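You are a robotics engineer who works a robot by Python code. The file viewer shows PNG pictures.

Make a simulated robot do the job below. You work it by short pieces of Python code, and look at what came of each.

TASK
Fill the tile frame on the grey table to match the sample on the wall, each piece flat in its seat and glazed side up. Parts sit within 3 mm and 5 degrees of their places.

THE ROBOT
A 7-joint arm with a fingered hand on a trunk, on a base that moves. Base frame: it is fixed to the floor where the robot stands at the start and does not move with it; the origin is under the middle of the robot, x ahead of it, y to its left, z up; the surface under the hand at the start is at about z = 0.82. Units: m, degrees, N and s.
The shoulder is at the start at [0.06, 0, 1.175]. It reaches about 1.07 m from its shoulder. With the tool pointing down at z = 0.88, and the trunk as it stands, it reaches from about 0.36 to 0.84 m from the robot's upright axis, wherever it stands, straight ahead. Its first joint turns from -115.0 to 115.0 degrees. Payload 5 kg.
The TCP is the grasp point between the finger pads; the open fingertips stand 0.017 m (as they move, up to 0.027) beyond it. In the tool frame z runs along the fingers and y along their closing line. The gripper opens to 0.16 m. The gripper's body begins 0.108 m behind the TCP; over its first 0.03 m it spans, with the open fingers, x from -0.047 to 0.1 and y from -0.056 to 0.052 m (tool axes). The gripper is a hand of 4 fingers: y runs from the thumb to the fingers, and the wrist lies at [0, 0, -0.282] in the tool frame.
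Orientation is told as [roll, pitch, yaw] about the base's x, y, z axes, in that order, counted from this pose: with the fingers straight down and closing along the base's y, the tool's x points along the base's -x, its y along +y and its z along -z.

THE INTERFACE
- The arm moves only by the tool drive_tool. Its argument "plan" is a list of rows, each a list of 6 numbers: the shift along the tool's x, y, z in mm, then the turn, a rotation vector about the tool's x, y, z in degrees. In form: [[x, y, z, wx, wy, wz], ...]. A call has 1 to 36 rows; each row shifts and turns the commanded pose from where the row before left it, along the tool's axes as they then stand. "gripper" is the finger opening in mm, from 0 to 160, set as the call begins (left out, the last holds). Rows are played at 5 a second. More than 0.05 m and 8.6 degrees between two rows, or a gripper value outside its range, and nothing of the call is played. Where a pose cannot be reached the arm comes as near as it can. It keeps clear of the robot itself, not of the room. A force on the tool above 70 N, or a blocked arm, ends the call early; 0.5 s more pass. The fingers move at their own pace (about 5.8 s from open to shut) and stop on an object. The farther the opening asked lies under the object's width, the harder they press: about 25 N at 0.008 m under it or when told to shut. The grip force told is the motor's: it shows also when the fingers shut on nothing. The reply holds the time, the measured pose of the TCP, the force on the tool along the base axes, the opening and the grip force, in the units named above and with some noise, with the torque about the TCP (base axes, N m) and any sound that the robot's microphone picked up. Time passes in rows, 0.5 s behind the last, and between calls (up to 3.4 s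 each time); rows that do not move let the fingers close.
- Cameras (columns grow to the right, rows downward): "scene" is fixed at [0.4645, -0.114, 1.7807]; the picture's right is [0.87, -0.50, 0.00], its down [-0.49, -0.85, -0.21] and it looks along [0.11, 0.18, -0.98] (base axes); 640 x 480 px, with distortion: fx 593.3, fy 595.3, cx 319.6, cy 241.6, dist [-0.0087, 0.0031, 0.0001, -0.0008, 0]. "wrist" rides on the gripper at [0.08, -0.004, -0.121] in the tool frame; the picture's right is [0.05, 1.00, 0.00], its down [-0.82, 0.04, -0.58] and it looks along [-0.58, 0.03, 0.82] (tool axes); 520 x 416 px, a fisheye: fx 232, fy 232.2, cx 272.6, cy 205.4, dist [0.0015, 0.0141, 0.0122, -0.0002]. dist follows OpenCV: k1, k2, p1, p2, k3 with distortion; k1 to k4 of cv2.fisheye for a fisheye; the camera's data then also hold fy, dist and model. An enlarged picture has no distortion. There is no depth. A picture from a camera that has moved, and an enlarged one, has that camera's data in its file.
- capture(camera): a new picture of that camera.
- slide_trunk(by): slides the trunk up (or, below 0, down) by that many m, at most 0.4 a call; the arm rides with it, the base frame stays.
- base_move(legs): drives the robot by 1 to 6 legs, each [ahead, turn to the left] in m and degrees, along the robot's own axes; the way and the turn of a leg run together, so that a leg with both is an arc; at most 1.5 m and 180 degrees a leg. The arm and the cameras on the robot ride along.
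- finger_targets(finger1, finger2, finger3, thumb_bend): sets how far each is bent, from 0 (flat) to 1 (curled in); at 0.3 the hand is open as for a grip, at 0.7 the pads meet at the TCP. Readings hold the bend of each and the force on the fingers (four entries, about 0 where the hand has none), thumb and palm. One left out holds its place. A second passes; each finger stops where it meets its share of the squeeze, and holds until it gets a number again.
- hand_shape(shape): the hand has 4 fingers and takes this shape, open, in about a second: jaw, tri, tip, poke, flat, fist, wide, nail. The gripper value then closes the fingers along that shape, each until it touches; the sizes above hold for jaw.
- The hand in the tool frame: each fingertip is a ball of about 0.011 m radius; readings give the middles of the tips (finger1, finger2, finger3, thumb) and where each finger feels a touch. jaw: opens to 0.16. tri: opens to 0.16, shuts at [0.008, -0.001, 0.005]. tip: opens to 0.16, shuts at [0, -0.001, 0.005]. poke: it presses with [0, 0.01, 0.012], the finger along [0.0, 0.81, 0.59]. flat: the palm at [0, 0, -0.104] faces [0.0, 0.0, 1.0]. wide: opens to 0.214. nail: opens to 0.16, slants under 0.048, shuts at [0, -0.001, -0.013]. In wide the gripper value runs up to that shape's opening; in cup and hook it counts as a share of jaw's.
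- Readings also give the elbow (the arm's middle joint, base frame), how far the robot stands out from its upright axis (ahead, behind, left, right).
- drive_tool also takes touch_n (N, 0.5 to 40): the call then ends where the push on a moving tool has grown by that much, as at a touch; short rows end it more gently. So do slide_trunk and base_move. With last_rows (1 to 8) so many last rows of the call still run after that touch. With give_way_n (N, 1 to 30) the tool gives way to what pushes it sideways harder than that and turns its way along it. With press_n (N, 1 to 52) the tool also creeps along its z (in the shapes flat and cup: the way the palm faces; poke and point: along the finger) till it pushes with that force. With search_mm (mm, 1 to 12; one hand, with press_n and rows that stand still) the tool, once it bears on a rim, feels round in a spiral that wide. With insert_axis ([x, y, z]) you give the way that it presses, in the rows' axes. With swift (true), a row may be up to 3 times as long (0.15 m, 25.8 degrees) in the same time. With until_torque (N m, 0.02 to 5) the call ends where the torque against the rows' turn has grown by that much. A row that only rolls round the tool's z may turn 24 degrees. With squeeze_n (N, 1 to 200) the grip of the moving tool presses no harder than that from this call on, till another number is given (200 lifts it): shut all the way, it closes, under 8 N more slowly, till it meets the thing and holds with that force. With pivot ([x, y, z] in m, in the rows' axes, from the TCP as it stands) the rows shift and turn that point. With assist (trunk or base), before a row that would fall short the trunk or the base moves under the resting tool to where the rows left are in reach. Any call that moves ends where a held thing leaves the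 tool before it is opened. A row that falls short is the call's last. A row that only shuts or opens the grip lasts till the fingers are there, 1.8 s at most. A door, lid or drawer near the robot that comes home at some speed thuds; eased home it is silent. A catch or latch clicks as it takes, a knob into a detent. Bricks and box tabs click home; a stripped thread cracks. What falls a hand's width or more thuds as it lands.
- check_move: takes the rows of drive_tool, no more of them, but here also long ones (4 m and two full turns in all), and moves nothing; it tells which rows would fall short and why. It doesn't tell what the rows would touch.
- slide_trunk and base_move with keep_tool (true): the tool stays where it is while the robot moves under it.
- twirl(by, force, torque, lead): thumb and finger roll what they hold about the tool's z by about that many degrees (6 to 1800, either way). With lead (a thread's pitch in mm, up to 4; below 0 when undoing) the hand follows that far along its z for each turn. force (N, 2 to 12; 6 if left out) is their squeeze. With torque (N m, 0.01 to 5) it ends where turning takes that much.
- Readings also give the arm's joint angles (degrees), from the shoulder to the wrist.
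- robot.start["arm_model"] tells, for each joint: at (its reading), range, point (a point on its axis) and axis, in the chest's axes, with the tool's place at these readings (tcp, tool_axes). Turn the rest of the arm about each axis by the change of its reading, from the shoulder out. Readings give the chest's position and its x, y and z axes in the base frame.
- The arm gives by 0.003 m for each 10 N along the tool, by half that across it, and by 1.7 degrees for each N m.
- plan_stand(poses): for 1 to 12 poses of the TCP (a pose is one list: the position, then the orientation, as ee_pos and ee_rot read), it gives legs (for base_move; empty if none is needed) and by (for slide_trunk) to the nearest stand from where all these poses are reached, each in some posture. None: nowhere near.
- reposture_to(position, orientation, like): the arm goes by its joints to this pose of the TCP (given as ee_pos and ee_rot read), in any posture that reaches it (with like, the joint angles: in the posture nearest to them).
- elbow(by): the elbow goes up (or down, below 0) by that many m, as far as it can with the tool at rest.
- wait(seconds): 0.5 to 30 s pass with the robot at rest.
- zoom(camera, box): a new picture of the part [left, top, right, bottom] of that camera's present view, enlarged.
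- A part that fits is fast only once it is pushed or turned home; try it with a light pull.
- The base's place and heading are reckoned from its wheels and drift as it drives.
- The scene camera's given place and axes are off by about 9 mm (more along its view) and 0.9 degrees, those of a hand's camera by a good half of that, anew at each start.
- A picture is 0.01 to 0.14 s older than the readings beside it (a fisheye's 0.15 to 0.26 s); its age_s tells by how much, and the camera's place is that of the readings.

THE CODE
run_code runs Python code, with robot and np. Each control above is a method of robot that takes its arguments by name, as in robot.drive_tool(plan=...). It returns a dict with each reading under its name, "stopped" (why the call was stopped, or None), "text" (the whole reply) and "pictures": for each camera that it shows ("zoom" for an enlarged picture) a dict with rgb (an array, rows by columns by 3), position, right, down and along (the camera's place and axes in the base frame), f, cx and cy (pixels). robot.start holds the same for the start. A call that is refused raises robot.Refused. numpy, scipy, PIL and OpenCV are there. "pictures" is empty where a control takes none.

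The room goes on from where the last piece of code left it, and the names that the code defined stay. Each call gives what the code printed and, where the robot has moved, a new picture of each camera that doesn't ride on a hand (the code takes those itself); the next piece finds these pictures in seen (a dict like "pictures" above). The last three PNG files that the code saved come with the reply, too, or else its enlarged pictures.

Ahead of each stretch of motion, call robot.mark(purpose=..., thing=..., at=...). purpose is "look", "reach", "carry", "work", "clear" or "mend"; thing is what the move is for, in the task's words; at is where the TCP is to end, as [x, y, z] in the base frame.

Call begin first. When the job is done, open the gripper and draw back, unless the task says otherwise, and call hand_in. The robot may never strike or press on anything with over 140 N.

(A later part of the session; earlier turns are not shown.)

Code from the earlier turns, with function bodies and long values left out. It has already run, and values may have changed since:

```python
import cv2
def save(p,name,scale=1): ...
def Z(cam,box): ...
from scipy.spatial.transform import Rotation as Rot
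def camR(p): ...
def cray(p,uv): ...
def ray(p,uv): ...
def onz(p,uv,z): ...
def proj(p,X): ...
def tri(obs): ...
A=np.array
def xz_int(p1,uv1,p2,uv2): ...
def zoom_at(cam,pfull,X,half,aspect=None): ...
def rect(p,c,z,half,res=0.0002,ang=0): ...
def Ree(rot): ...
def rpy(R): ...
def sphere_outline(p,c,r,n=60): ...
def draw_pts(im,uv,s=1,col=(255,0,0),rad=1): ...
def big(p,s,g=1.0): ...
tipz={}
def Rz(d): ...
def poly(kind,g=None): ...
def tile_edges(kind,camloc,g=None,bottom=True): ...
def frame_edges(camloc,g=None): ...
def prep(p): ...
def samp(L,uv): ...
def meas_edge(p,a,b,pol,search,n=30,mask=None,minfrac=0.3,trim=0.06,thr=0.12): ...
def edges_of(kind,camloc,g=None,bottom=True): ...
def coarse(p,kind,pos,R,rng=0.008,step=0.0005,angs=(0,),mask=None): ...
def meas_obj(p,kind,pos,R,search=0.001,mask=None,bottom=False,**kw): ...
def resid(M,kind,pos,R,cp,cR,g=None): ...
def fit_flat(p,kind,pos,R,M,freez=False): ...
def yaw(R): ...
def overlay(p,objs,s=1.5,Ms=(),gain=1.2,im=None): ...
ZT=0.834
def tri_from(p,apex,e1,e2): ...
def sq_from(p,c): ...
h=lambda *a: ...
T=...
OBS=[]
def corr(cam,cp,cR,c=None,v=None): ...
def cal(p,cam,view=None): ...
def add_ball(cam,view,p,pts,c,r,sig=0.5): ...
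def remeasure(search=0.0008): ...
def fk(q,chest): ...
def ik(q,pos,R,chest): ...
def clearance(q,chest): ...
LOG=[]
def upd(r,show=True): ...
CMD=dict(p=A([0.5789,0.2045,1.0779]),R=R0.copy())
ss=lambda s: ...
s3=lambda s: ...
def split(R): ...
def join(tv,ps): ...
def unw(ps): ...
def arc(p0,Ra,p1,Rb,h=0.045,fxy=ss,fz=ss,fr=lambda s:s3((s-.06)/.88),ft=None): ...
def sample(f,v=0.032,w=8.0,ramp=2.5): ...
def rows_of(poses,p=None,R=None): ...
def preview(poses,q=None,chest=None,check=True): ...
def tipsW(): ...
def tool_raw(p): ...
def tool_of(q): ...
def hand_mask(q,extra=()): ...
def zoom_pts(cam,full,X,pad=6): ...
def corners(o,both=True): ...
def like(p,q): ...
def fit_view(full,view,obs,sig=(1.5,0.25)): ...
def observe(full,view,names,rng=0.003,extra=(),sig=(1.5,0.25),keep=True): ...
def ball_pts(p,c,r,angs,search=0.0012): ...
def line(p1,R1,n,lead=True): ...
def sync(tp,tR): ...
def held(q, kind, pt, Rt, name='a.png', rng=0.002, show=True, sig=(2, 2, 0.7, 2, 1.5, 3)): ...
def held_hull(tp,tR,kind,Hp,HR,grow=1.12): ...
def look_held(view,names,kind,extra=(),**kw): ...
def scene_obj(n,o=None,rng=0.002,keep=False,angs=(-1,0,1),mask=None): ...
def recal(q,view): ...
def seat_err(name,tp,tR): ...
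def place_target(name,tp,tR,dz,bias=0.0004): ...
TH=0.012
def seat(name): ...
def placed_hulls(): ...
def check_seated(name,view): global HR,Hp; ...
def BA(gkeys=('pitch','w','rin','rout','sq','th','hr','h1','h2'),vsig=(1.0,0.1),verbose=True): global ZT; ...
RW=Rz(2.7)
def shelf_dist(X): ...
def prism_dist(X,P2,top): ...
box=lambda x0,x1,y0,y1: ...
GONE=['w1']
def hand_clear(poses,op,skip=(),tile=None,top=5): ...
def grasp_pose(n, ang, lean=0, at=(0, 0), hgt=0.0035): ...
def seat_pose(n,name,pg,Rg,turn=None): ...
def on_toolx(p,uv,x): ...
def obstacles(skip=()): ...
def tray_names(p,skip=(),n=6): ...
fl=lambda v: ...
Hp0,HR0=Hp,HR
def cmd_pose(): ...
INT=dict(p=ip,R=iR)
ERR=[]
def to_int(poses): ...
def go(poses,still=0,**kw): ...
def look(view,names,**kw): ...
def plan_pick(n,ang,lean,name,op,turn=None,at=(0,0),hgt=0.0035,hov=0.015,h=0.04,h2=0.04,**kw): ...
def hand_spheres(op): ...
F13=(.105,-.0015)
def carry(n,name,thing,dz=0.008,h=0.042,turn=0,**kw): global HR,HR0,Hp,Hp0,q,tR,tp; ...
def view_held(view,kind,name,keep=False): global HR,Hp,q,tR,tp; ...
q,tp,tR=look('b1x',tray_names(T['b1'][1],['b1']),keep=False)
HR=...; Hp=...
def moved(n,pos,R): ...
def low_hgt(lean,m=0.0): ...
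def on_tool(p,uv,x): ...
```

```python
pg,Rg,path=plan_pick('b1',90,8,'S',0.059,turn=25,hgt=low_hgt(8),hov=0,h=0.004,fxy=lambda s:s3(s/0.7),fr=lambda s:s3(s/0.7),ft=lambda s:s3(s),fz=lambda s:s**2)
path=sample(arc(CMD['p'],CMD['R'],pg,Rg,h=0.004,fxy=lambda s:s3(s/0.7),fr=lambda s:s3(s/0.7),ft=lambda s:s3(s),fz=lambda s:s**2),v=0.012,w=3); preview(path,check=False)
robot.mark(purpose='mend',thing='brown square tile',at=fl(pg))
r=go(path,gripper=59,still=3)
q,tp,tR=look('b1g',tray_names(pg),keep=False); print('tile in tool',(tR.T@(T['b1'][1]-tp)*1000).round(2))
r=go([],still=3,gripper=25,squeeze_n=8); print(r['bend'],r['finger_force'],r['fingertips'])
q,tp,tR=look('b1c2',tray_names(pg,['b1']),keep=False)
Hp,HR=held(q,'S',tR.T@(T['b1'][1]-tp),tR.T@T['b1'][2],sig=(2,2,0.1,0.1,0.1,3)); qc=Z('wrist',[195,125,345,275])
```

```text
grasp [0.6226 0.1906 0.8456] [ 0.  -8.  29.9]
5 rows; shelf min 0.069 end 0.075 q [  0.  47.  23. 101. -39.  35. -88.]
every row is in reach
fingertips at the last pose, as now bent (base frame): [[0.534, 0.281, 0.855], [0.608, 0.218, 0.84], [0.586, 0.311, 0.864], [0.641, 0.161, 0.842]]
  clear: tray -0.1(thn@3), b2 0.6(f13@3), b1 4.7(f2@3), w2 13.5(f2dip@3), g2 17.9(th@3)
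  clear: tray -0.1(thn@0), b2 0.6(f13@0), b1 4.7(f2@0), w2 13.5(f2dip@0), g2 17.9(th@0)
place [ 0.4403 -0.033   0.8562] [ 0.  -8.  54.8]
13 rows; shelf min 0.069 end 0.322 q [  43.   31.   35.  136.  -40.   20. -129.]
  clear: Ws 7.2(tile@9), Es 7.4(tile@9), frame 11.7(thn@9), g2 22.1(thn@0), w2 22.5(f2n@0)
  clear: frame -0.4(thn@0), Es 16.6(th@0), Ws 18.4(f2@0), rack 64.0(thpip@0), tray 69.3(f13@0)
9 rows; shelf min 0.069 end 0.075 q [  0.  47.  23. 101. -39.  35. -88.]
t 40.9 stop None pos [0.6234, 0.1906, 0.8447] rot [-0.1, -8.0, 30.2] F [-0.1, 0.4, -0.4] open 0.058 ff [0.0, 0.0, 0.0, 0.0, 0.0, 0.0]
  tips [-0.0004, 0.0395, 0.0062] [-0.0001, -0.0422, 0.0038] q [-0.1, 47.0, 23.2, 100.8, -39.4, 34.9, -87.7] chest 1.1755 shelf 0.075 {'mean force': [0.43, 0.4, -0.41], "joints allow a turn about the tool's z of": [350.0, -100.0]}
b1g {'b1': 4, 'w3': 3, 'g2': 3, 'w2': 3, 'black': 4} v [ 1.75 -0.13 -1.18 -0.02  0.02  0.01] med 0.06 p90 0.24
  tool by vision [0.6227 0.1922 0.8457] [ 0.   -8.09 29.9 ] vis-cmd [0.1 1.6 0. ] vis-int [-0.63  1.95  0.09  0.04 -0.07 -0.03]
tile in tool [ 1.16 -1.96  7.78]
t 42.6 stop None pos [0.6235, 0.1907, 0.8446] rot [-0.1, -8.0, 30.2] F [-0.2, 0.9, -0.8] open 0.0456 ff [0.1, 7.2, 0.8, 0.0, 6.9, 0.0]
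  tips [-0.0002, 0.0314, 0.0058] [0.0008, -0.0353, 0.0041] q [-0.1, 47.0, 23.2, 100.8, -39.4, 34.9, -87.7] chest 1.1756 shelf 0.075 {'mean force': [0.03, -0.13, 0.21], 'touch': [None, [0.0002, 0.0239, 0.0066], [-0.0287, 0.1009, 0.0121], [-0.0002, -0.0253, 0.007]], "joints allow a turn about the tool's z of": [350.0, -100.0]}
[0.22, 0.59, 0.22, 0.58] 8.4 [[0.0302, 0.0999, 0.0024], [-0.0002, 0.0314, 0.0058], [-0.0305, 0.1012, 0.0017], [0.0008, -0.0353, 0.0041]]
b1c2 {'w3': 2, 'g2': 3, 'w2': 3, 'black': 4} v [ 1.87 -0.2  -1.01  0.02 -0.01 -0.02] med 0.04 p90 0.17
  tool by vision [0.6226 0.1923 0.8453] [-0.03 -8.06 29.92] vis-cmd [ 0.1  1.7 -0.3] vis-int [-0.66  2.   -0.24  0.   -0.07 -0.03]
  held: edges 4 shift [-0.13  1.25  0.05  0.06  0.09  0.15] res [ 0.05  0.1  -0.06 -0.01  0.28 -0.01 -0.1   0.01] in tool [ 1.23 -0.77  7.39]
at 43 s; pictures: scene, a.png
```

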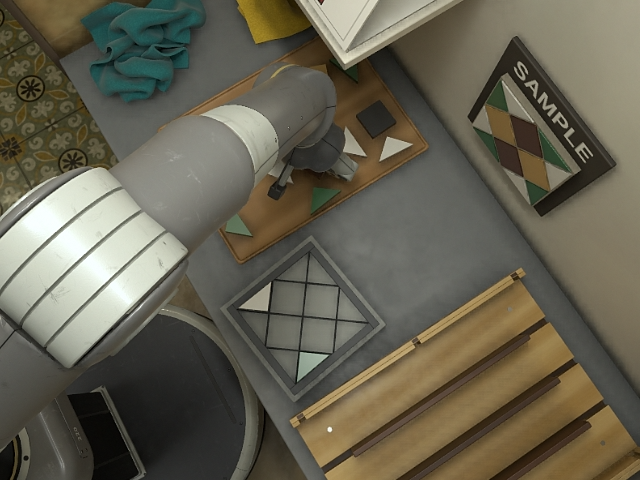

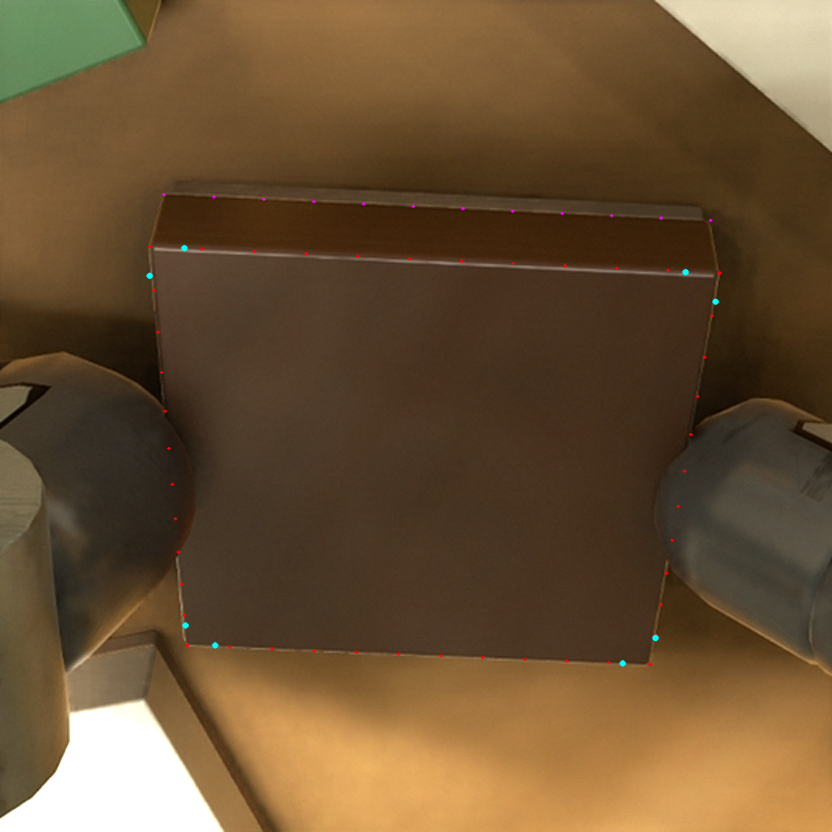

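```python
Hp0,HR0=Hp,HR; sync(tp,INT['R'])
robot.mark(purpose='carry',thing='brown square tile',at=[0.440,-0.033,0.860])
r=go(line(CMD['p']+[0,0,0.008],CMD['R'],3),still=2); print(r['bend'],r['finger_force'])
q,tp,tR=look('b1l',tray_names(pg,['b1']),keep=False); Hp,HR=held(q,'S',Hp0,HR0,sig=(0.5,1,1,2,2,3))
ql=Z('wrist',[195,125,345,275]); save(np.hstack([big(qc,1.3,1.5),big(ql,1.3,1.5)]),'b.png')
```

```text
t 43.7 stop None pos [0.6241, 0.1899, 0.8546] rot [-0.1, -8.0, 30.2] F [-0.4, -0.3, 0.1] open 0.0456 ff [0.0, 7.3, 0.0, 0.1, 7.0, 0.0]
  tips [-0.0002, 0.0314, 0.0058] [0.0008, -0.0353, 0.0041] q [0.4, 46.1, 23.7, 101.0, -39.2, 35.7, -88.4] chest 1.1755 shelf 0.070 {'mean force': [0.13, 0.07, -0.35], 'touch': [None, [-0.0001, 0.0234, 0.007], None, [-0.0002, -0.0248, 0.0075]], "joints allow a turn about the tool's z of": [350.0, -100.0]}
[0.27, 0.59, 0.27, 0.58] 8.0
b1l {'w3': 2, 'g2': 3, 'w2': 3, 'black': 4} v [ 1.71 -0.34 -0.58 -0.09 -0.01  0.03] med 0.05 p90 0.14
  tool by vision [0.6229 0.1914 0.8536] [-0.04 -8.15 29.96] vis-cmd [ 0.3 -0.9  0.3] vis-int [-0.38  1.11  0.03  0.04 -0.15  0.02]
  held: edges 4 shift [-0.06 -0.2   0.37 -0.32  0.97 -0.41] res [ 0.03 -0.01  0.01 -0.03 -0.01  0.04 -0.02  0.01] in tool [ 1.23 -0.96  7.01]
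at 44 s; pictures: scene, a.png, b.png
```

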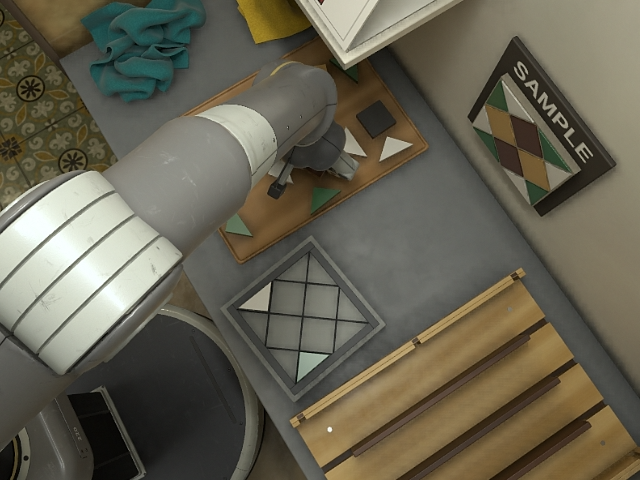

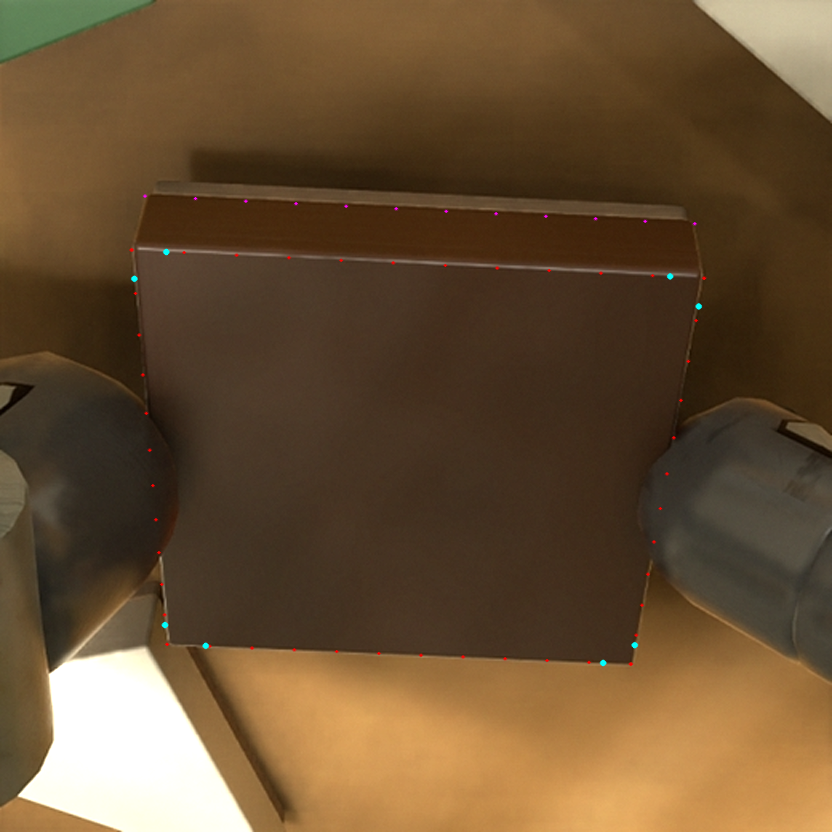

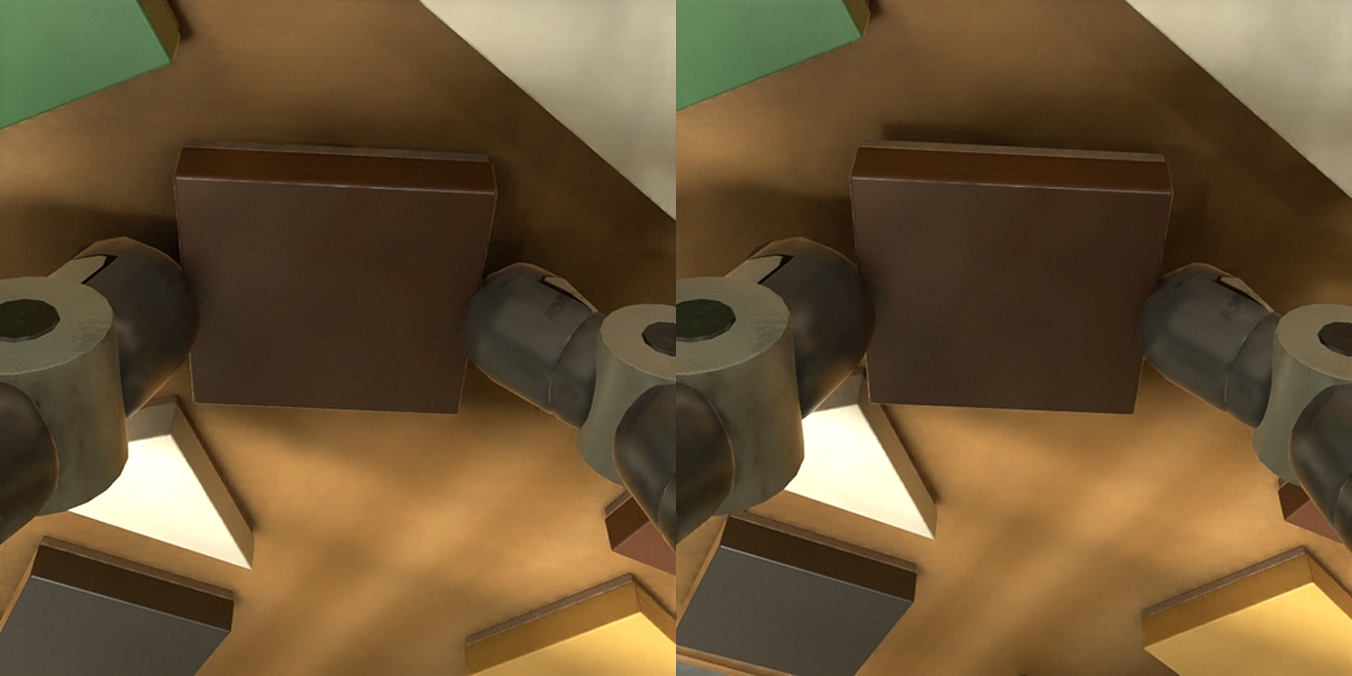

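```python
F13=(0.094,0.006); Hp,HR=Hp0,HR0
carry('b1','S','brown square tile',turn=25,h=0.036,dz=0.009,fxy=s3)
```

```text
13 rows; shelf min 0.068 end 0.321 q [  43.   31.   35.  136.  -40.   20. -128.]
  clear: frame 4.3(thn@10), Ws 5.8(tile@9), Es 6.0(tile@10), g2 23.2(thn@0), w2 23.5(f2n@0)
t 47.2 stop None pos [0.4392, -0.033, 0.8641] rot [-0.1, -8.0, 54.3] F [0.0, 0.0, -0.3] open 0.0456 ff [0.0, 7.3, 0.1, 0.0, 6.8, 0.1]
  tips [-0.0002, 0.0314, 0.0058] [0.0008, -0.0353, 0.0041] q [42.9, 31.0, 35.2, 136.1, -40.5, 20.1, -127.9] chest 1.1755 shelf 0.322 {'mean force': [0.08, 0.18, -0.86], 'touch': [None, [-0.0002, 0.0243, 0.0074], None, [0.0, -0.0245, 0.0079]], "joints allow a turn about the tool's z of": [360.0, -60.0]}
b1p {'F': 27} v [ 1.84  0.11  1.4   0.   -0.01  0.19] med 0.06 p90 0.46
  tool by vision [ 0.4417 -0.031   0.8654] [-0.01 -7.98 54.4 ] vis-cmd [1.  1.  0.5] vis-int [ 0.58  2.12  0.49 -0.02  0.   -0.23]
  held: edges 3 shift [-0.23  0.13  0.03  0.66 -0.44  0.61] res [ 0.04 -0.03 -0.05  0.06  0.02 -0.01] in tool [ 1.46 -0.64  7.32]
  vs seat S [ 1.14 -0.08  9.5 ] deg [ 0.74 -0.27  0.37]
at 47 s; pictures: scene, a.png
```

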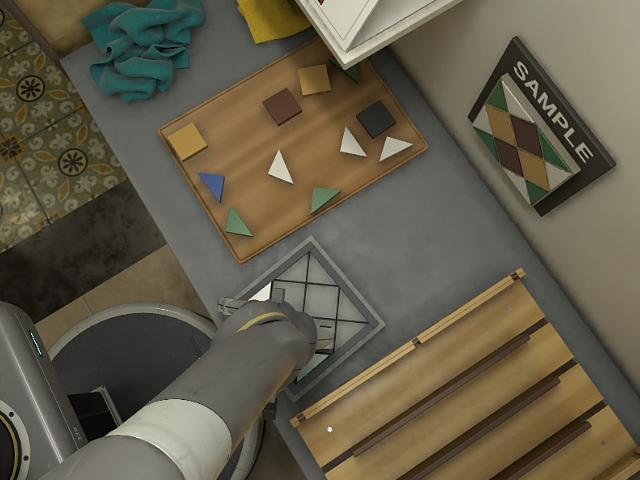

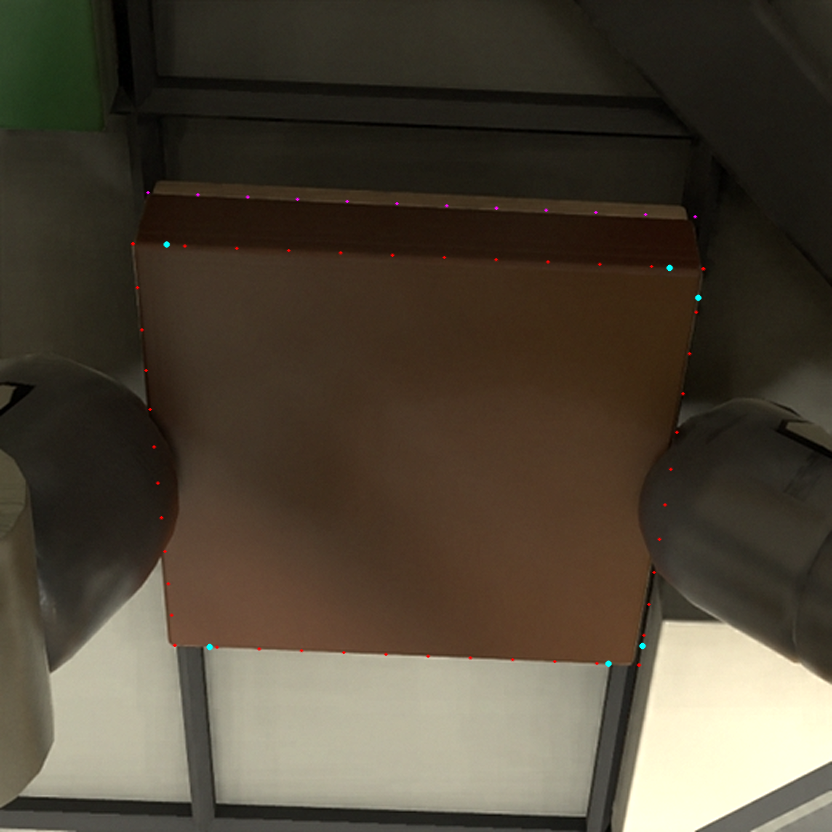

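```python
def lower(name,kind,dz,view,gain=0.75,n=4,touch=5,bias=0.0004):
    global Hp,HR,q,tp,tR
    sync(tp,INT['R']); p1,R1=place_target(name,tp,tR,dz,bias); dy=yaw(R1@tR.T); dy=dy if abs(dy)>0.45 else 0
    p1[:2]=tp[:2]+gain*(p1-tp)[:2]; print('  correction',((p1-tp)*1000).round(2),round(dy,2))
    r=go(line(p1,Rz(dy*0.7)@INT['R'],n),still=3,touch_n=touch)
    q,tp,tR=look_held(view,['F'],kind,extra=placed_hulls(),keep=False); e=seat_err(name,tp,tR); show_held(kind); return e
def show_held(kind,fn='a.png'):
    o=(kind,tR@Hp+tp,tR@HR); p=like(zoom_pts('wrist',q,corners(o),pad=22),q); save(overlay(p,[o],1.6,gain=1.6),fn)
for n in ('b2','w3','w2','g2'): scene_obj(n)
Hp,HR=Hp0,HR0; seat_err('S',tp,tR)
lower('S','S',0.0012,'b1q')
```

```text
scene b2 4 d mm [0.06 0.02 0.  ] dyaw 0.09
  scene w3 3 d mm [ 0.06 -0.02  0.  ] dyaw 0.02
  scene w2 3 d mm [-0.02 -0.04  0.  ] dyaw -0.02
  scene g2 2 d mm [0.42 0.12 0.  ] dyaw -0.03
  vs seat S [ 1.37 -0.21  9.47] deg [ 0.08  0.17 -0.23]
  correction [-0.72 -0.75 -8.27] 0
t 48.8 stop None pos [0.4397, -0.0338, 0.8559] rot [-0.1, -8.0, 54.3] F [-1.0, 0.6, -0.3] open 0.0456 ff [0.0, 7.3, 0.1, 0.1, 6.9, 0.0]
  tips [-0.0002, 0.0314, 0.0058] [0.0008, -0.0353, 0.0041] q [41.5, 31.8, 33.4, 136.2, -41.4, 18.7, -126.6] chest 1.1755 shelf 0.325 {'mean force': [0.18, 0.08, -0.46], 'touch': [None, [0.001, 0.0238, 0.0069], None, [-0.0012, -0.0248, 0.0071]], "joints allow a turn about the tool's z of": [360.0, -60.0]}
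b1q {'F': 24} v [ 1.7   0.   -1.36 -0.04  0.13  0.15] med 0.06 p90 0.40
  tool by vision [ 0.4404 -0.0321  0.8575] [ 0.04 -7.93 54.39] vis-cmd [-0.6 -0.4  0.4] vis-int [-0.01  1.74  0.92 -0.04  0.07 -0.24]
  vs seat S [-0.32  0.23  1.62] deg [ 0.12  0.22 -0.24]
at 49 s; pictures: scene, a.png
```

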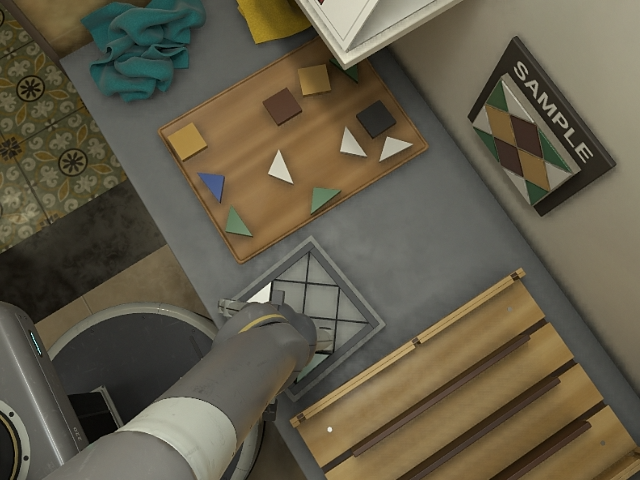

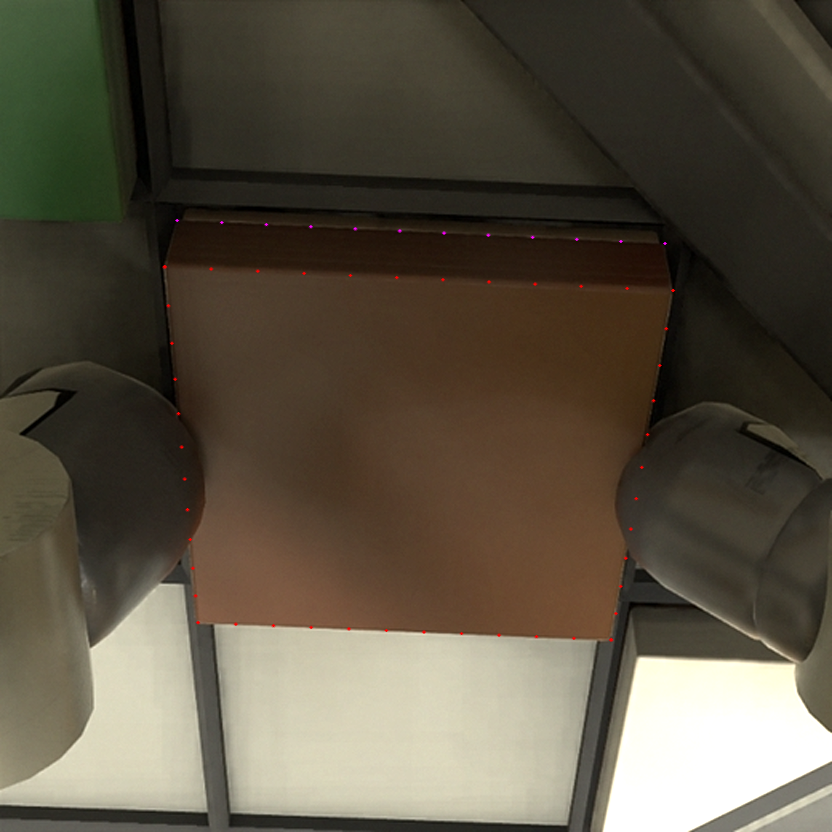

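```python
robot.mark(purpose='clear',thing='brown square tile',at=fl(tp))
r=go([],still=2,gripper=54)
q,tp,tR=check_seated('S','b1v')
pa=[o for o in OBS if o['view']=='b1h' and o['name']=='g2'][0]; pb=[o for o in OBS if o['view']=='w1p' and o['name']=='g2'][0]; pc_=[o for o in OBS if o['view']=='scene0' and o['name']=='g2'][0]; pd=[o for o in OBS if o['view']=='w1h' and o['name']=='F'][0]
views=[cal(pa['p'],'wrist','b1h'),cal(pb['p'],'wrist','w1p'),cal(pc_['p'],'scene'),cal(pd['p'],'wrist','w1h'),like(zoom_pts('wrist',q,A([[0.55,0.09,0.826],[0.65,0.13,0.826]]),pad=10),q)]
rows=[]
for v,x0 in zip(views,(0.585,0.60,0.60,0.51,0.60)):
    a,b=np.meshgrid(np.linspace(-.01,.01,100),np.linspace(-0.015,0.015,900),indexing='ij')
    o=A([0.428,0.096,ZT-TH])+RW@[x0-0.428,0,0]; X=o+np.c_[a.ravel(),b.ravel(),0*a.ravel()]@RW.T
    uv=proj(v,X).reshape(100,900,2).astype(np.float32); im=np.ascontiguousarray(np.clip(cv2.remap(np.asarray(v['rgb']),uv[...,0],uv[...,1],cv2.INTER_CUBIC)*1.5,0,255).astype(np.uint8))
    d=RW.T@(v['position']-o); cv2.putText(im,'slope %.2f'%(d[1]/d[2]),(5,20),0,.6,(255,0,0))
    for k in range(0,900,30): cv2.line(im,(k,90 if k%150 else 80),(k,100),(255,0,0))
    rows.append(im)
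save(np.vstack(rows),'b.png')
```

```text
t 50.3 stop None pos [0.4397, -0.0338, 0.8561] rot [-0.1, -8.0, 54.3] F [0.1, 0.0, -0.2] open 0.0529 ff [0.0, 0.0, 0.0, 0.0, 0.0, 0.0]
  tips [0.0, 0.0366, 0.0065] [-0.0004, -0.0388, 0.0039] q [41.6, 31.8, 33.4, 136.2, -41.4, 18.7, -126.6] chest 1.1755 shelf 0.325 {'mean force': [-0.11, -0.02, 0.19], "joints allow a turn about the tool's z of": [360.0, -60.0]}
b1v {'F': 24} v [ 1.87  0.08 -1.36 -0.05  0.13  0.13] med 0.06 p90 0.39
  tool by vision [ 0.4404 -0.0321  0.8578] [ 0.02 -7.94 54.39] vis-cmd [-0.6 -0.3  0.7] vis-int [ 0.    1.8   1.19 -0.04  0.05 -0.23]
  held: edges 4 shift [-0.93  0.15  0.56  0.02  0.1  -0.33] res [ 0.    0.    0.01 -0.01 -0.    0.01 -0.01  0.01] in tool [ 2.08 -0.86  8.62]
  vs seat S [-0.93  0.15  0.56] deg [ 0.02  0.1  -0.33]
at 50 s; pictures: scene, a.png, b.png
```

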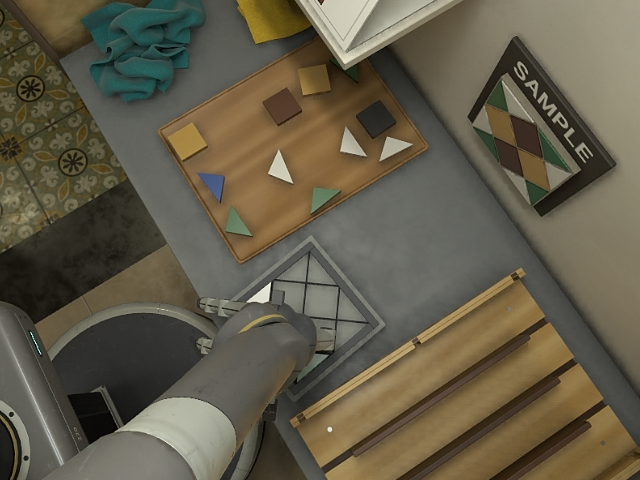

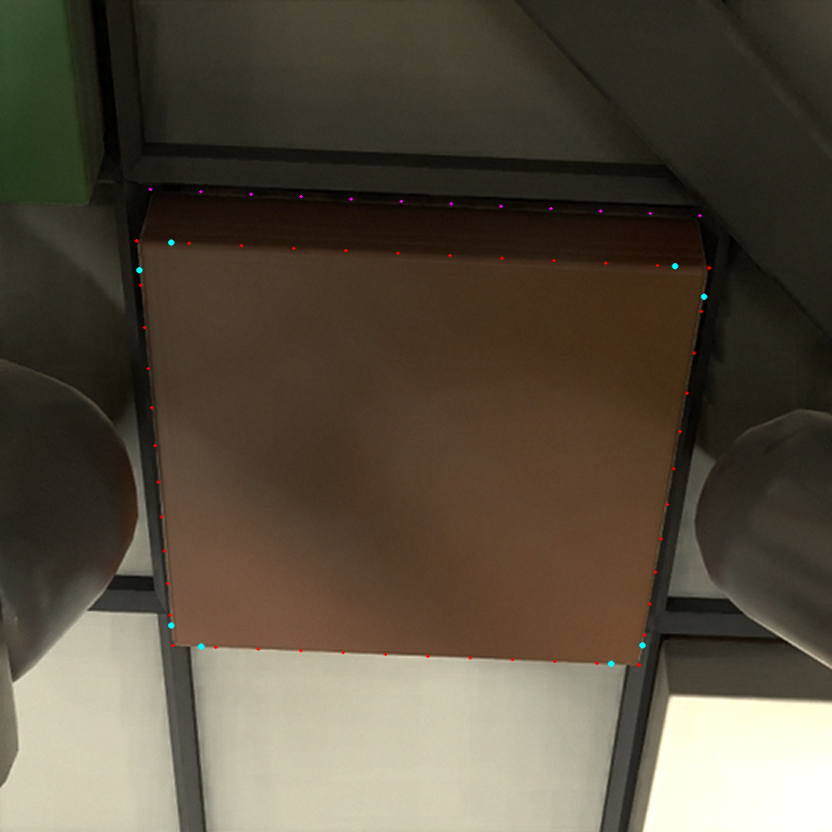

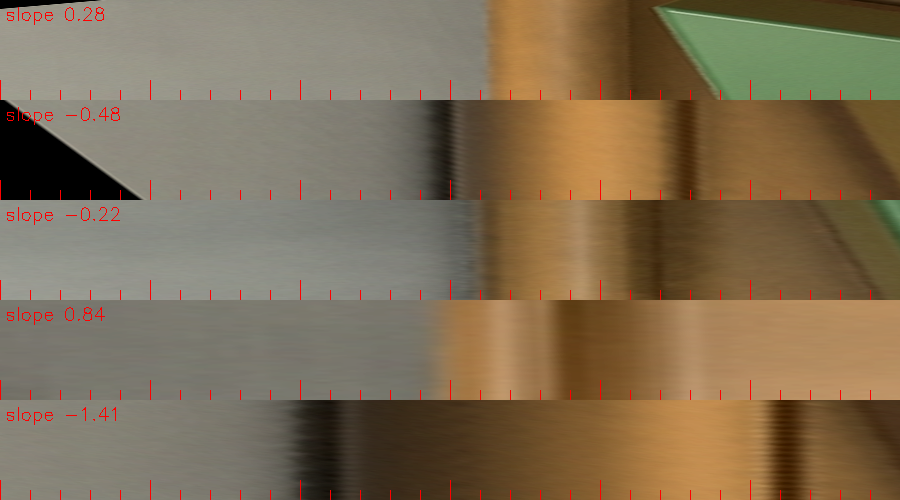

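```python
def grasp_pose(n,ang,lean=0,at=(0,0),hgt=0.0035):
    k,pos,R=T[n]; roll=0
    if isinstance(lean,tuple): lean,roll=lean      # roll>0 lowers the thumb
    Rg=join(np.zeros(3),yaw(R)+ang-90)@Rot.from_euler('x',-roll,degrees=True).as_matrix()@Rot.from_euler('y',-lean,degrees=True).as_matrix()
    return pos+R@[at[0],at[1],hgt]-Rg@[0,-0.0006,0.006],Rg
_ob2=obstacles
TR0=A([0.428,0.096,0])
def obstacles(skip=()):
    O=_ob2(skip); f=lambda x0,x1,y0,y1:((np.c_[box(x0,x1,y0,y1),np.zeros(4)]@RW.T+TR0),ZT-TH+0.0042)
    O['rimR']=f(0,0.376,0.002,0.006); O['rimN']=f(0.0003,0.0043,0,0.28); O['rimF']=f(0.372,0.376,0,0.28); O['rimL']=f(0,0.376,0.275,0.279); return O
F13=(0.125,-0.0155)
sync(tp,INT['R'])
pg,Rg,path=plan_pick('w2',0,(0,1.6),'En',0.042,at=(-0.002,0),hgt=0.003)
```

```text
grasp [0.5608 0.2055 0.8468] [ 1.6  0.  83. ]
13 rows; shelf min 0.081 end 0.082 q [   7.   49.   37.  103.  -53.   52. -135.]
every row is in reach
fingertips at the last pose, as now bent (base frame): [[0.436, 0.189, 0.877], [0.523, 0.208, 0.856], [0.441, 0.248, 0.878], [0.599, 0.199, 0.856]]
  clear: w2 12.1(f2@11), S 13.4(f2n@0), tray 15.9(thn@11), Ws 17.6(f2n@0), frame 18.0(thn@0)
  clear: tray 0.9(thn@0), w2 2.8(f2@0), blue 15.1(f13@0), g1 23.2(f13@0), rimN 23.3(f13@0)
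place [ 0.5256 -0.0775  0.8574] [1.6 0.  9.8]
15 rows; shelf min 0.082 end 0.273 q [ 31.  37.  24. 117. -34.  37. -99.]
  clear: Es 10.9(tile@11), frame 11.7(tile@11), rack 20.0(thdip@11), g2 25.7(thn@0), tray 31.9(tile@0)
  clear: frame 2.4(f2n@0), rack 16.3(thdip@0), Ws 22.3(f13@0), Es 32.6(th@0), S 40.2(f2dip@0)
at 50 s; pictures: scene
```

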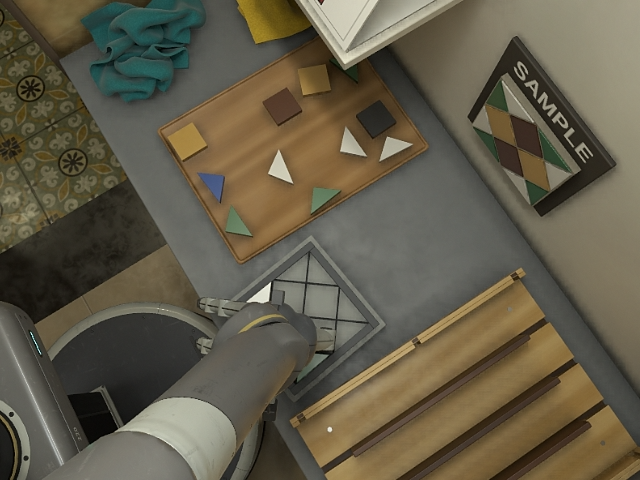

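```python
def reach(n,thing,path,pg,Rg,op=None,**kw):
    global q,tp,tR
    robot.mark(purpose='reach',thing=thing,at=fl(pg))
    go(path,still=3,**({'gripper':op} if op else {}),**kw)
    q,tp,tR=look(n+'h',tray_names(pg)); print('  hover error mm',((tp-pg)*1000).round(1))
    assert np.linalg.norm(tp-CMD['p'])<0.004
def descend(pg,Rg,op=None,gain=0.75,**kw):
    sync(tp,INT['R']); p1=pg.copy(); p1[:2]=tp[:2]+gain*(pg-tp)[:2]
    return go(line(p1,Rg,4),**({'gripper':op} if op else {}),**kw)
def grasped(n):
    global q,tp,tR,Hp,HR,Hp0,HR0,qc
    q,tp,tR=look(n+'c',tray_names(T[n][1],[n])+(['F'] if T[n][1][1]<0.2 and T[n][1][0]<0.65 else []),keep=False,extra=placed_hulls())
    Hp,HR=held(q,T[n][0],tR.T@(T[n][1]-tp),tR.T@T[n][2],sig=(3,3,0.1,0.1,0.1,3),rng=0.005); Hp0,HR0=Hp,HR; qc=Z('wrist',[195,125,345,275])
pg,Rg=grasp_pose('w2',0,(0,1.6),(-0.002,0),0.0035); path=sample(arc(CMD['p'],CMD['R'],pg+[0,0,0.015],Rg,h=0.04))
reach('w2','white triangle tile',path,pg,Rg)
ps,Rs,pc,M=scene_obj('S',('S',*seat('S'))); save(overlay(pc,[('S',*seat('S'))],1.3,[M]),'b.png')
descend(pg,Rg,42,squeeze_n=5)
upd(robot.finger_targets(finger2=0.67,thumb_bend=0.67)); r=go([],still=4); print(r['bend'])
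grasped('w2')
```

```text
t 53.7 stop None pos [0.5625, 0.2041, 0.8609] rot [1.7, 0.0, 82.8] F [0.1, -0.1, -0.2] open 0.0533 ff [0.1, 0.1, 0.0, 0.0, 0.0, 0.0]
  tips [0.0, 0.0366, 0.0065] [-0.0004, -0.0388, 0.0039] q [7.0, 48.6, 37.4, 102.5, -53.0, 51.8, -135.6] chest 1.1755 shelf 0.081 {'mean force': [0.22, 0.06, -0.04], "joints allow a turn about the tool's z of": [360.0, -40.0]}
w2h {'w2': 3, 'g2': 3, 'b2': 4, 'g1': 3, 'w3': 3} v [ 2.15  0.94 -1.51  0.12 -0.03  0.28] med 0.08 p90 0.26
  tool by vision [0.5616 0.2034 0.8614] [ 1.8   0.21 82.81] vis-cmd [ 0.8 -2.1 -0.9] vis-int [ 0.77 -0.29  0.26 -0.19  0.22 -0.22]
  hover error mm [ 0.8 -2.1 14.1]
  scene S 4 d mm [-0.04 -0.38  0.  ] dyaw -0.32
t 54.9 stop None pos [0.5587, 0.2043, 0.8478] rot [1.7, 0.1, 82.8] F [-0.6, -0.7, -0.8] open 0.043 ff [0.0, 0.1, 0.0, 0.1, 0.0, 0.1]
  tips [0.0003, 0.031, 0.0058] [0.0006, -0.0341, 0.0039] q [6.2, 49.7, 36.6, 102.7, -53.6, 50.2, -134.1] chest 1.1755 shelf 0.088 {"joints allow a turn about the tool's z of": [360.0, -40.0]}
t 56.2 stop None pos [0.5588, 0.2043, 0.8478] rot [1.7, 0.1, 82.8] F [-0.5, -0.5, 0.6] open 0.1401 ff [0.0, 1.2, 0.1, 0.1, 1.3, 0.0]
  tips [0.0002, 0.0271, 0.008] [0.0, -0.0259, 0.0054] q [6.2, 49.7, 36.6, 102.7, -53.6, 50.2, -134.1] chest 1.1756 shelf 0.088 {'mean force': [0.1, -0.15, 0.13], 'touch': [None, [-0.0005, 0.0187, 0.0109], None, [0.0001, -0.0154, 0.0093]]}
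t 57.1 stop None pos [0.5588, 0.2043, 0.8479] rot [1.7, 0.1, 82.8] F [0.6, 0.0, 0.3] open 0.1366 ff [0.1, 3.6, 0.0, 0.0, 3.9, 0.0]
  tips [-0.0005, 0.0276, 0.0078] [0.0003, -0.0231, 0.0037] q [6.2, 49.7, 36.6, 102.7, -53.6, 50.3, -134.1] chest 1.1756 shelf 0.088 {'mean force': [0.46, -0.08, 0.57], 'touch': [None, [-0.0013, 0.0204, 0.0106], None, [0.0003, -0.0138, 0.0081]], "joints allow a turn about the tool's z of": [360.0, -40.0]}
[0.01, 0.61, 0.02, 0.65]
w2c {'g2': 2, 'b2': 4, 'g1': 3, 'w3': 3} v [2.03 0.96 0.27 0.15 0.02 0.26] med 0.05 p90 0.15
  tool by vision [0.5591 0.2051 0.8485] [ 1.85  0.26 82.77] vis-cmd [-1.9  0.1  1.2] vis-int [-1.17 -0.19  1.43 -0.22  0.28 -0.26]
  held: edges 3 shift [ 3.85 -0.81  0.04 -0.07  0.01  0.16] res [-0.03  0.14 -0.03  0.28  0.16 -0.02] in tool [-1.48  3.4  10.76]
at 57 s; pictures: scene, b.png, a.png
```

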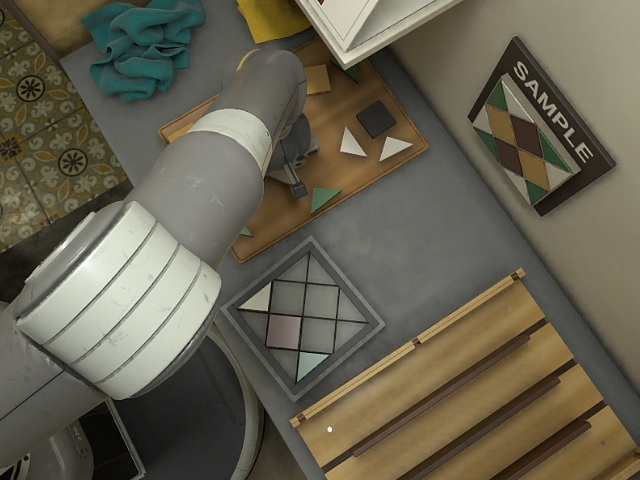

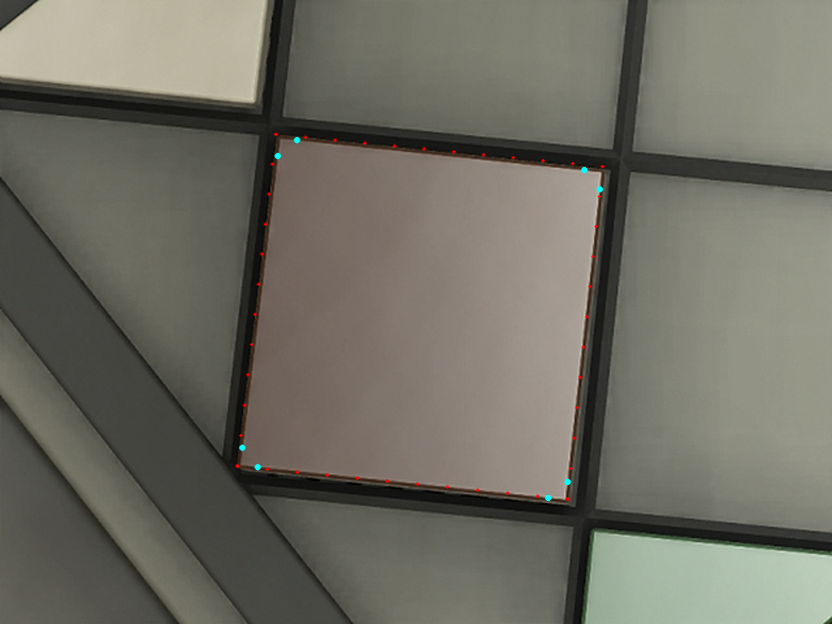

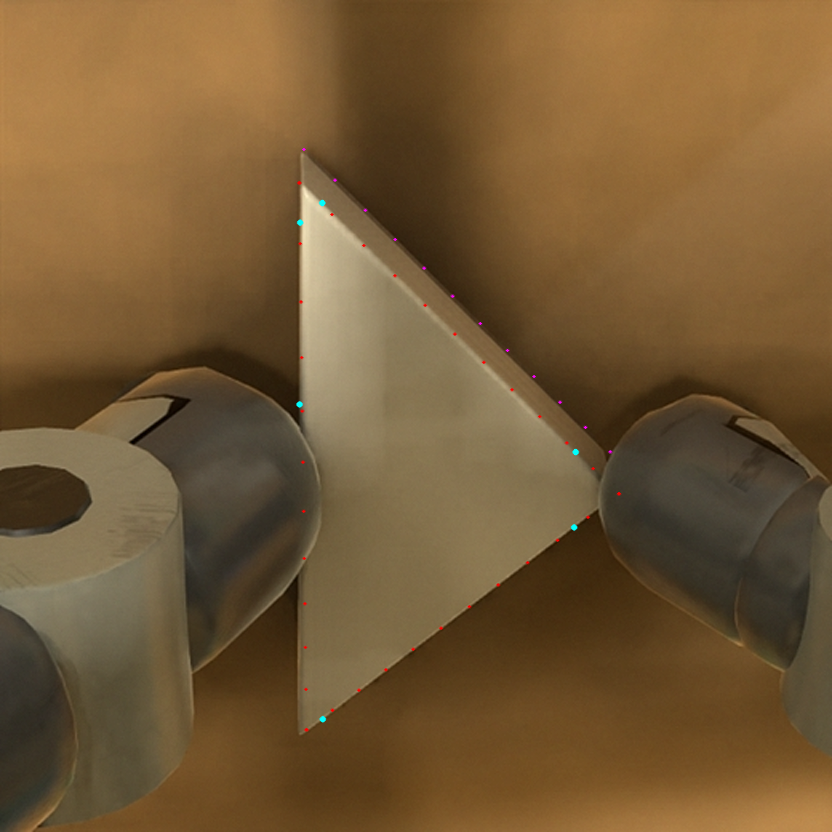

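```python
def lift(n,thing,name,d=(0,0,0.007)):
    global q,tp,tR,ql
    sync(tp,INT['R']); robot.mark(purpose='carry',thing=thing,at=fl(seat(name)[0]+[0,0,0.012]))
    r=go(line(CMD['p']+d,CMD['R'],3,lead=False),still=2); print(r['bend'])
    q,tp,tR=look(n+'l',tray_names(T[n][1],[n]),keep=False); held(q,T[n][0],Hp0,HR0,sig=(1,1,1,1,1,3),show=False)
    return cmp_held(T[n][0])
def cmp_held(kind,fn='b.png'):
    ql=Z('wrist',[195,125,345,275]); o=(kind,tR@Hp0+tp,tR@HR0)
    save(np.hstack([overlay(like(qc,q),[o],1.3,gain=1.5),overlay(like(ql,q),[o],1.3,gain=1.5)]),fn)
lift('w2','white triangle tile','En')
```

```text
t 58.4 stop None pos [0.5606, 0.2045, 0.8535] rot [1.7, 0.1, 82.8] F [0.4, -0.8, 1.2] open 0.1328 ff [0.1, 1.8, 0.2, 0.1, 1.6, 0.1]
  tips [0.0, 0.024, 0.0068] [0.0002, -0.0181, 0.005] q [6.4, 49.2, 36.9, 102.6, -53.3, 50.9, -134.6] chest 1.1756 shelf 0.085 {'mean force': [-0.07, -0.39, 0.95], 'touch': [None, [-0.0006, 0.0208, 0.0161], None, [-0.0004, -0.0091, 0.0109]], "joints allow a turn about the tool's z of": [360.0, -40.0]}
[0.01, 0.63, 0.02, 0.68]
w2l {'g2': 2, 'blue': 2, 'b2': 4, 'g1': 3, 'w3': 3} v [ 0.81  0.8  -0.61  0.01  0.03  0.15] med 0.06 p90 0.18
  tool by vision [0.5596 0.2057 0.8542] [ 1.86  0.21 82.78] vis-cmd [ 0.5  0.6 -1.3] vis-int [-0.63  0.41  0.1  -0.18  0.29 -0.24]
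  held: edges 2 shift [ 1.37  1.52 -0.55  3.55 -0.68 -4.19] res [ 0.04 -0.03 -0.04  0.03] in tool [ 0.05  4.74 11.36]
at 58 s; pictures: scene, b.png
```

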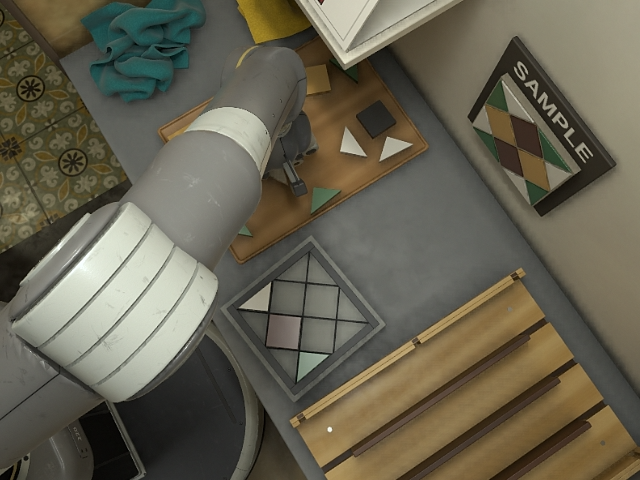

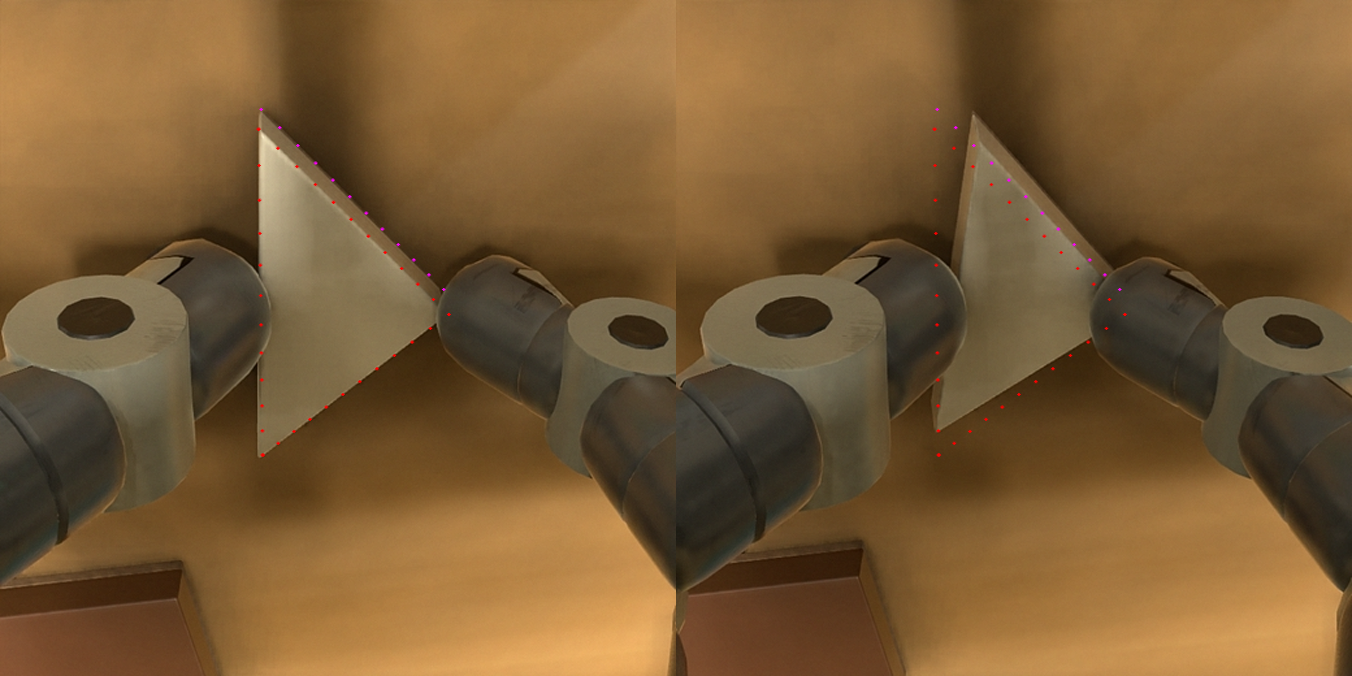

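```python
robot.mark(purpose='mend',thing='white triangle tile',at=fl(pg))
r=go([],still=3,gripper=42)
q,tp,tR=look('w2x',tray_names(T['w2'][1],['w2']),keep=False)
def refind(n,rng=0.01,angs=np.arange(-15,15.1,1.5),guess=None):
    k,pos,R=T[n]
    if guess is not None: pos,R=guess
    p=like(zoom_pts('wrist',q,corners((k,pos,R)),pad=25),q); mask=hand_mask(q)
    ps,Rs=coarse(p,k,pos,R,rng=rng,step=0.0006,angs=angs,mask=mask)
    hp,hR=held(q,k,tR.T@(ps-tp),tR.T@Rs,sig=(3,3,0.1,0.1,0.1,5),rng=0.0012); moved(n,tR@hp+tp,tR@hR)
refind('w2')
for e in ERR: print(e[0],e[1].round(2))
```

```text
t 59.5 stop None pos [0.5606, 0.2044, 0.8534] rot [1.7, 0.1, 82.8] F [-0.3, -0.4, 0.3] open 0.0414 ff [0.1, 0.0, 0.1, 0.1, 0.0, 0.0]
  tips [0.0003, 0.0329, 0.0076] [0.0002, -0.0321, 0.0041] q [6.4, 49.3, 36.9, 102.6, -53.4, 50.9, -134.6] chest 1.1755 shelf 0.085 {'mean force': [0.13, -0.56, 0.83], "joints allow a turn about the tool's z of": [360.0, -40.0]}
w2x {'g2': 2, 'b2': 4, 'g1': 3, 'w3': 3} v [ 0.66  1.01 -0.57  0.05  0.04  0.17] med 0.05 p90 0.14
  tool by vision [0.5596 0.2058 0.8537] [ 1.87  0.27 82.77] vis-cmd [ 0.5  0.7 -1.8] vis-int [-0.67  0.47 -0.39 -0.23  0.3  -0.25]
  held: edges 3 shift [ 0.12 -0.21  0.09 -0.07 -0.01 -0.14] res [0.07 0.14 0.22 0.13 0.11 0.12] in tool [-1.1   4.03 15.91]
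w2 now [0.5552 0.2074 0.8378] 166.9
g3q [-0.08  1.04 -0.4   0.24  0.12 -0.18]
g3v [ 0.21  0.94  0.14  0.18  0.13 -0.18]
b1h [-0.44  1.21  1.33  0.01  0.08  0.03]
b1c [-1.05  1.21  0.16 -0.09  0.09  0.05]
b1p [-1.2   0.4   1.34 -0.12  0.12 -0.19]
b1x [-0.73  0.33  0.05  0.04 -0.07 -0.06]
b1g [-0.63  1.95  0.09  0.04 -0.07 -0.03]
b1c2 [-0.66  2.   -0.24  0.   -0.07 -0.03]
b1l [-0.38  1.11  0.03  0.04 -0.15  0.02]
b1p [ 0.58  2.12  0.49 -0.02  0.   -0.23]
b1q [-0.01  1.74  0.92 -0.04  0.07 -0.24]
b1v [ 0.    1.8   1.19 -0.04  0.05 -0.23]
w2h [ 0.77 -0.29  0.26 -0.19  0.22 -0.22]
w2c [-1.17 -0.19  1.43 -0.22  0.28 -0.26]
w2l [-0.63  0.41  0.1  -0.18  0.29 -0.24]
w2x [-0.67  0.47 -0.39 -0.23  0.3  -0.25]
at 59 s; pictures: scene, a.png
```

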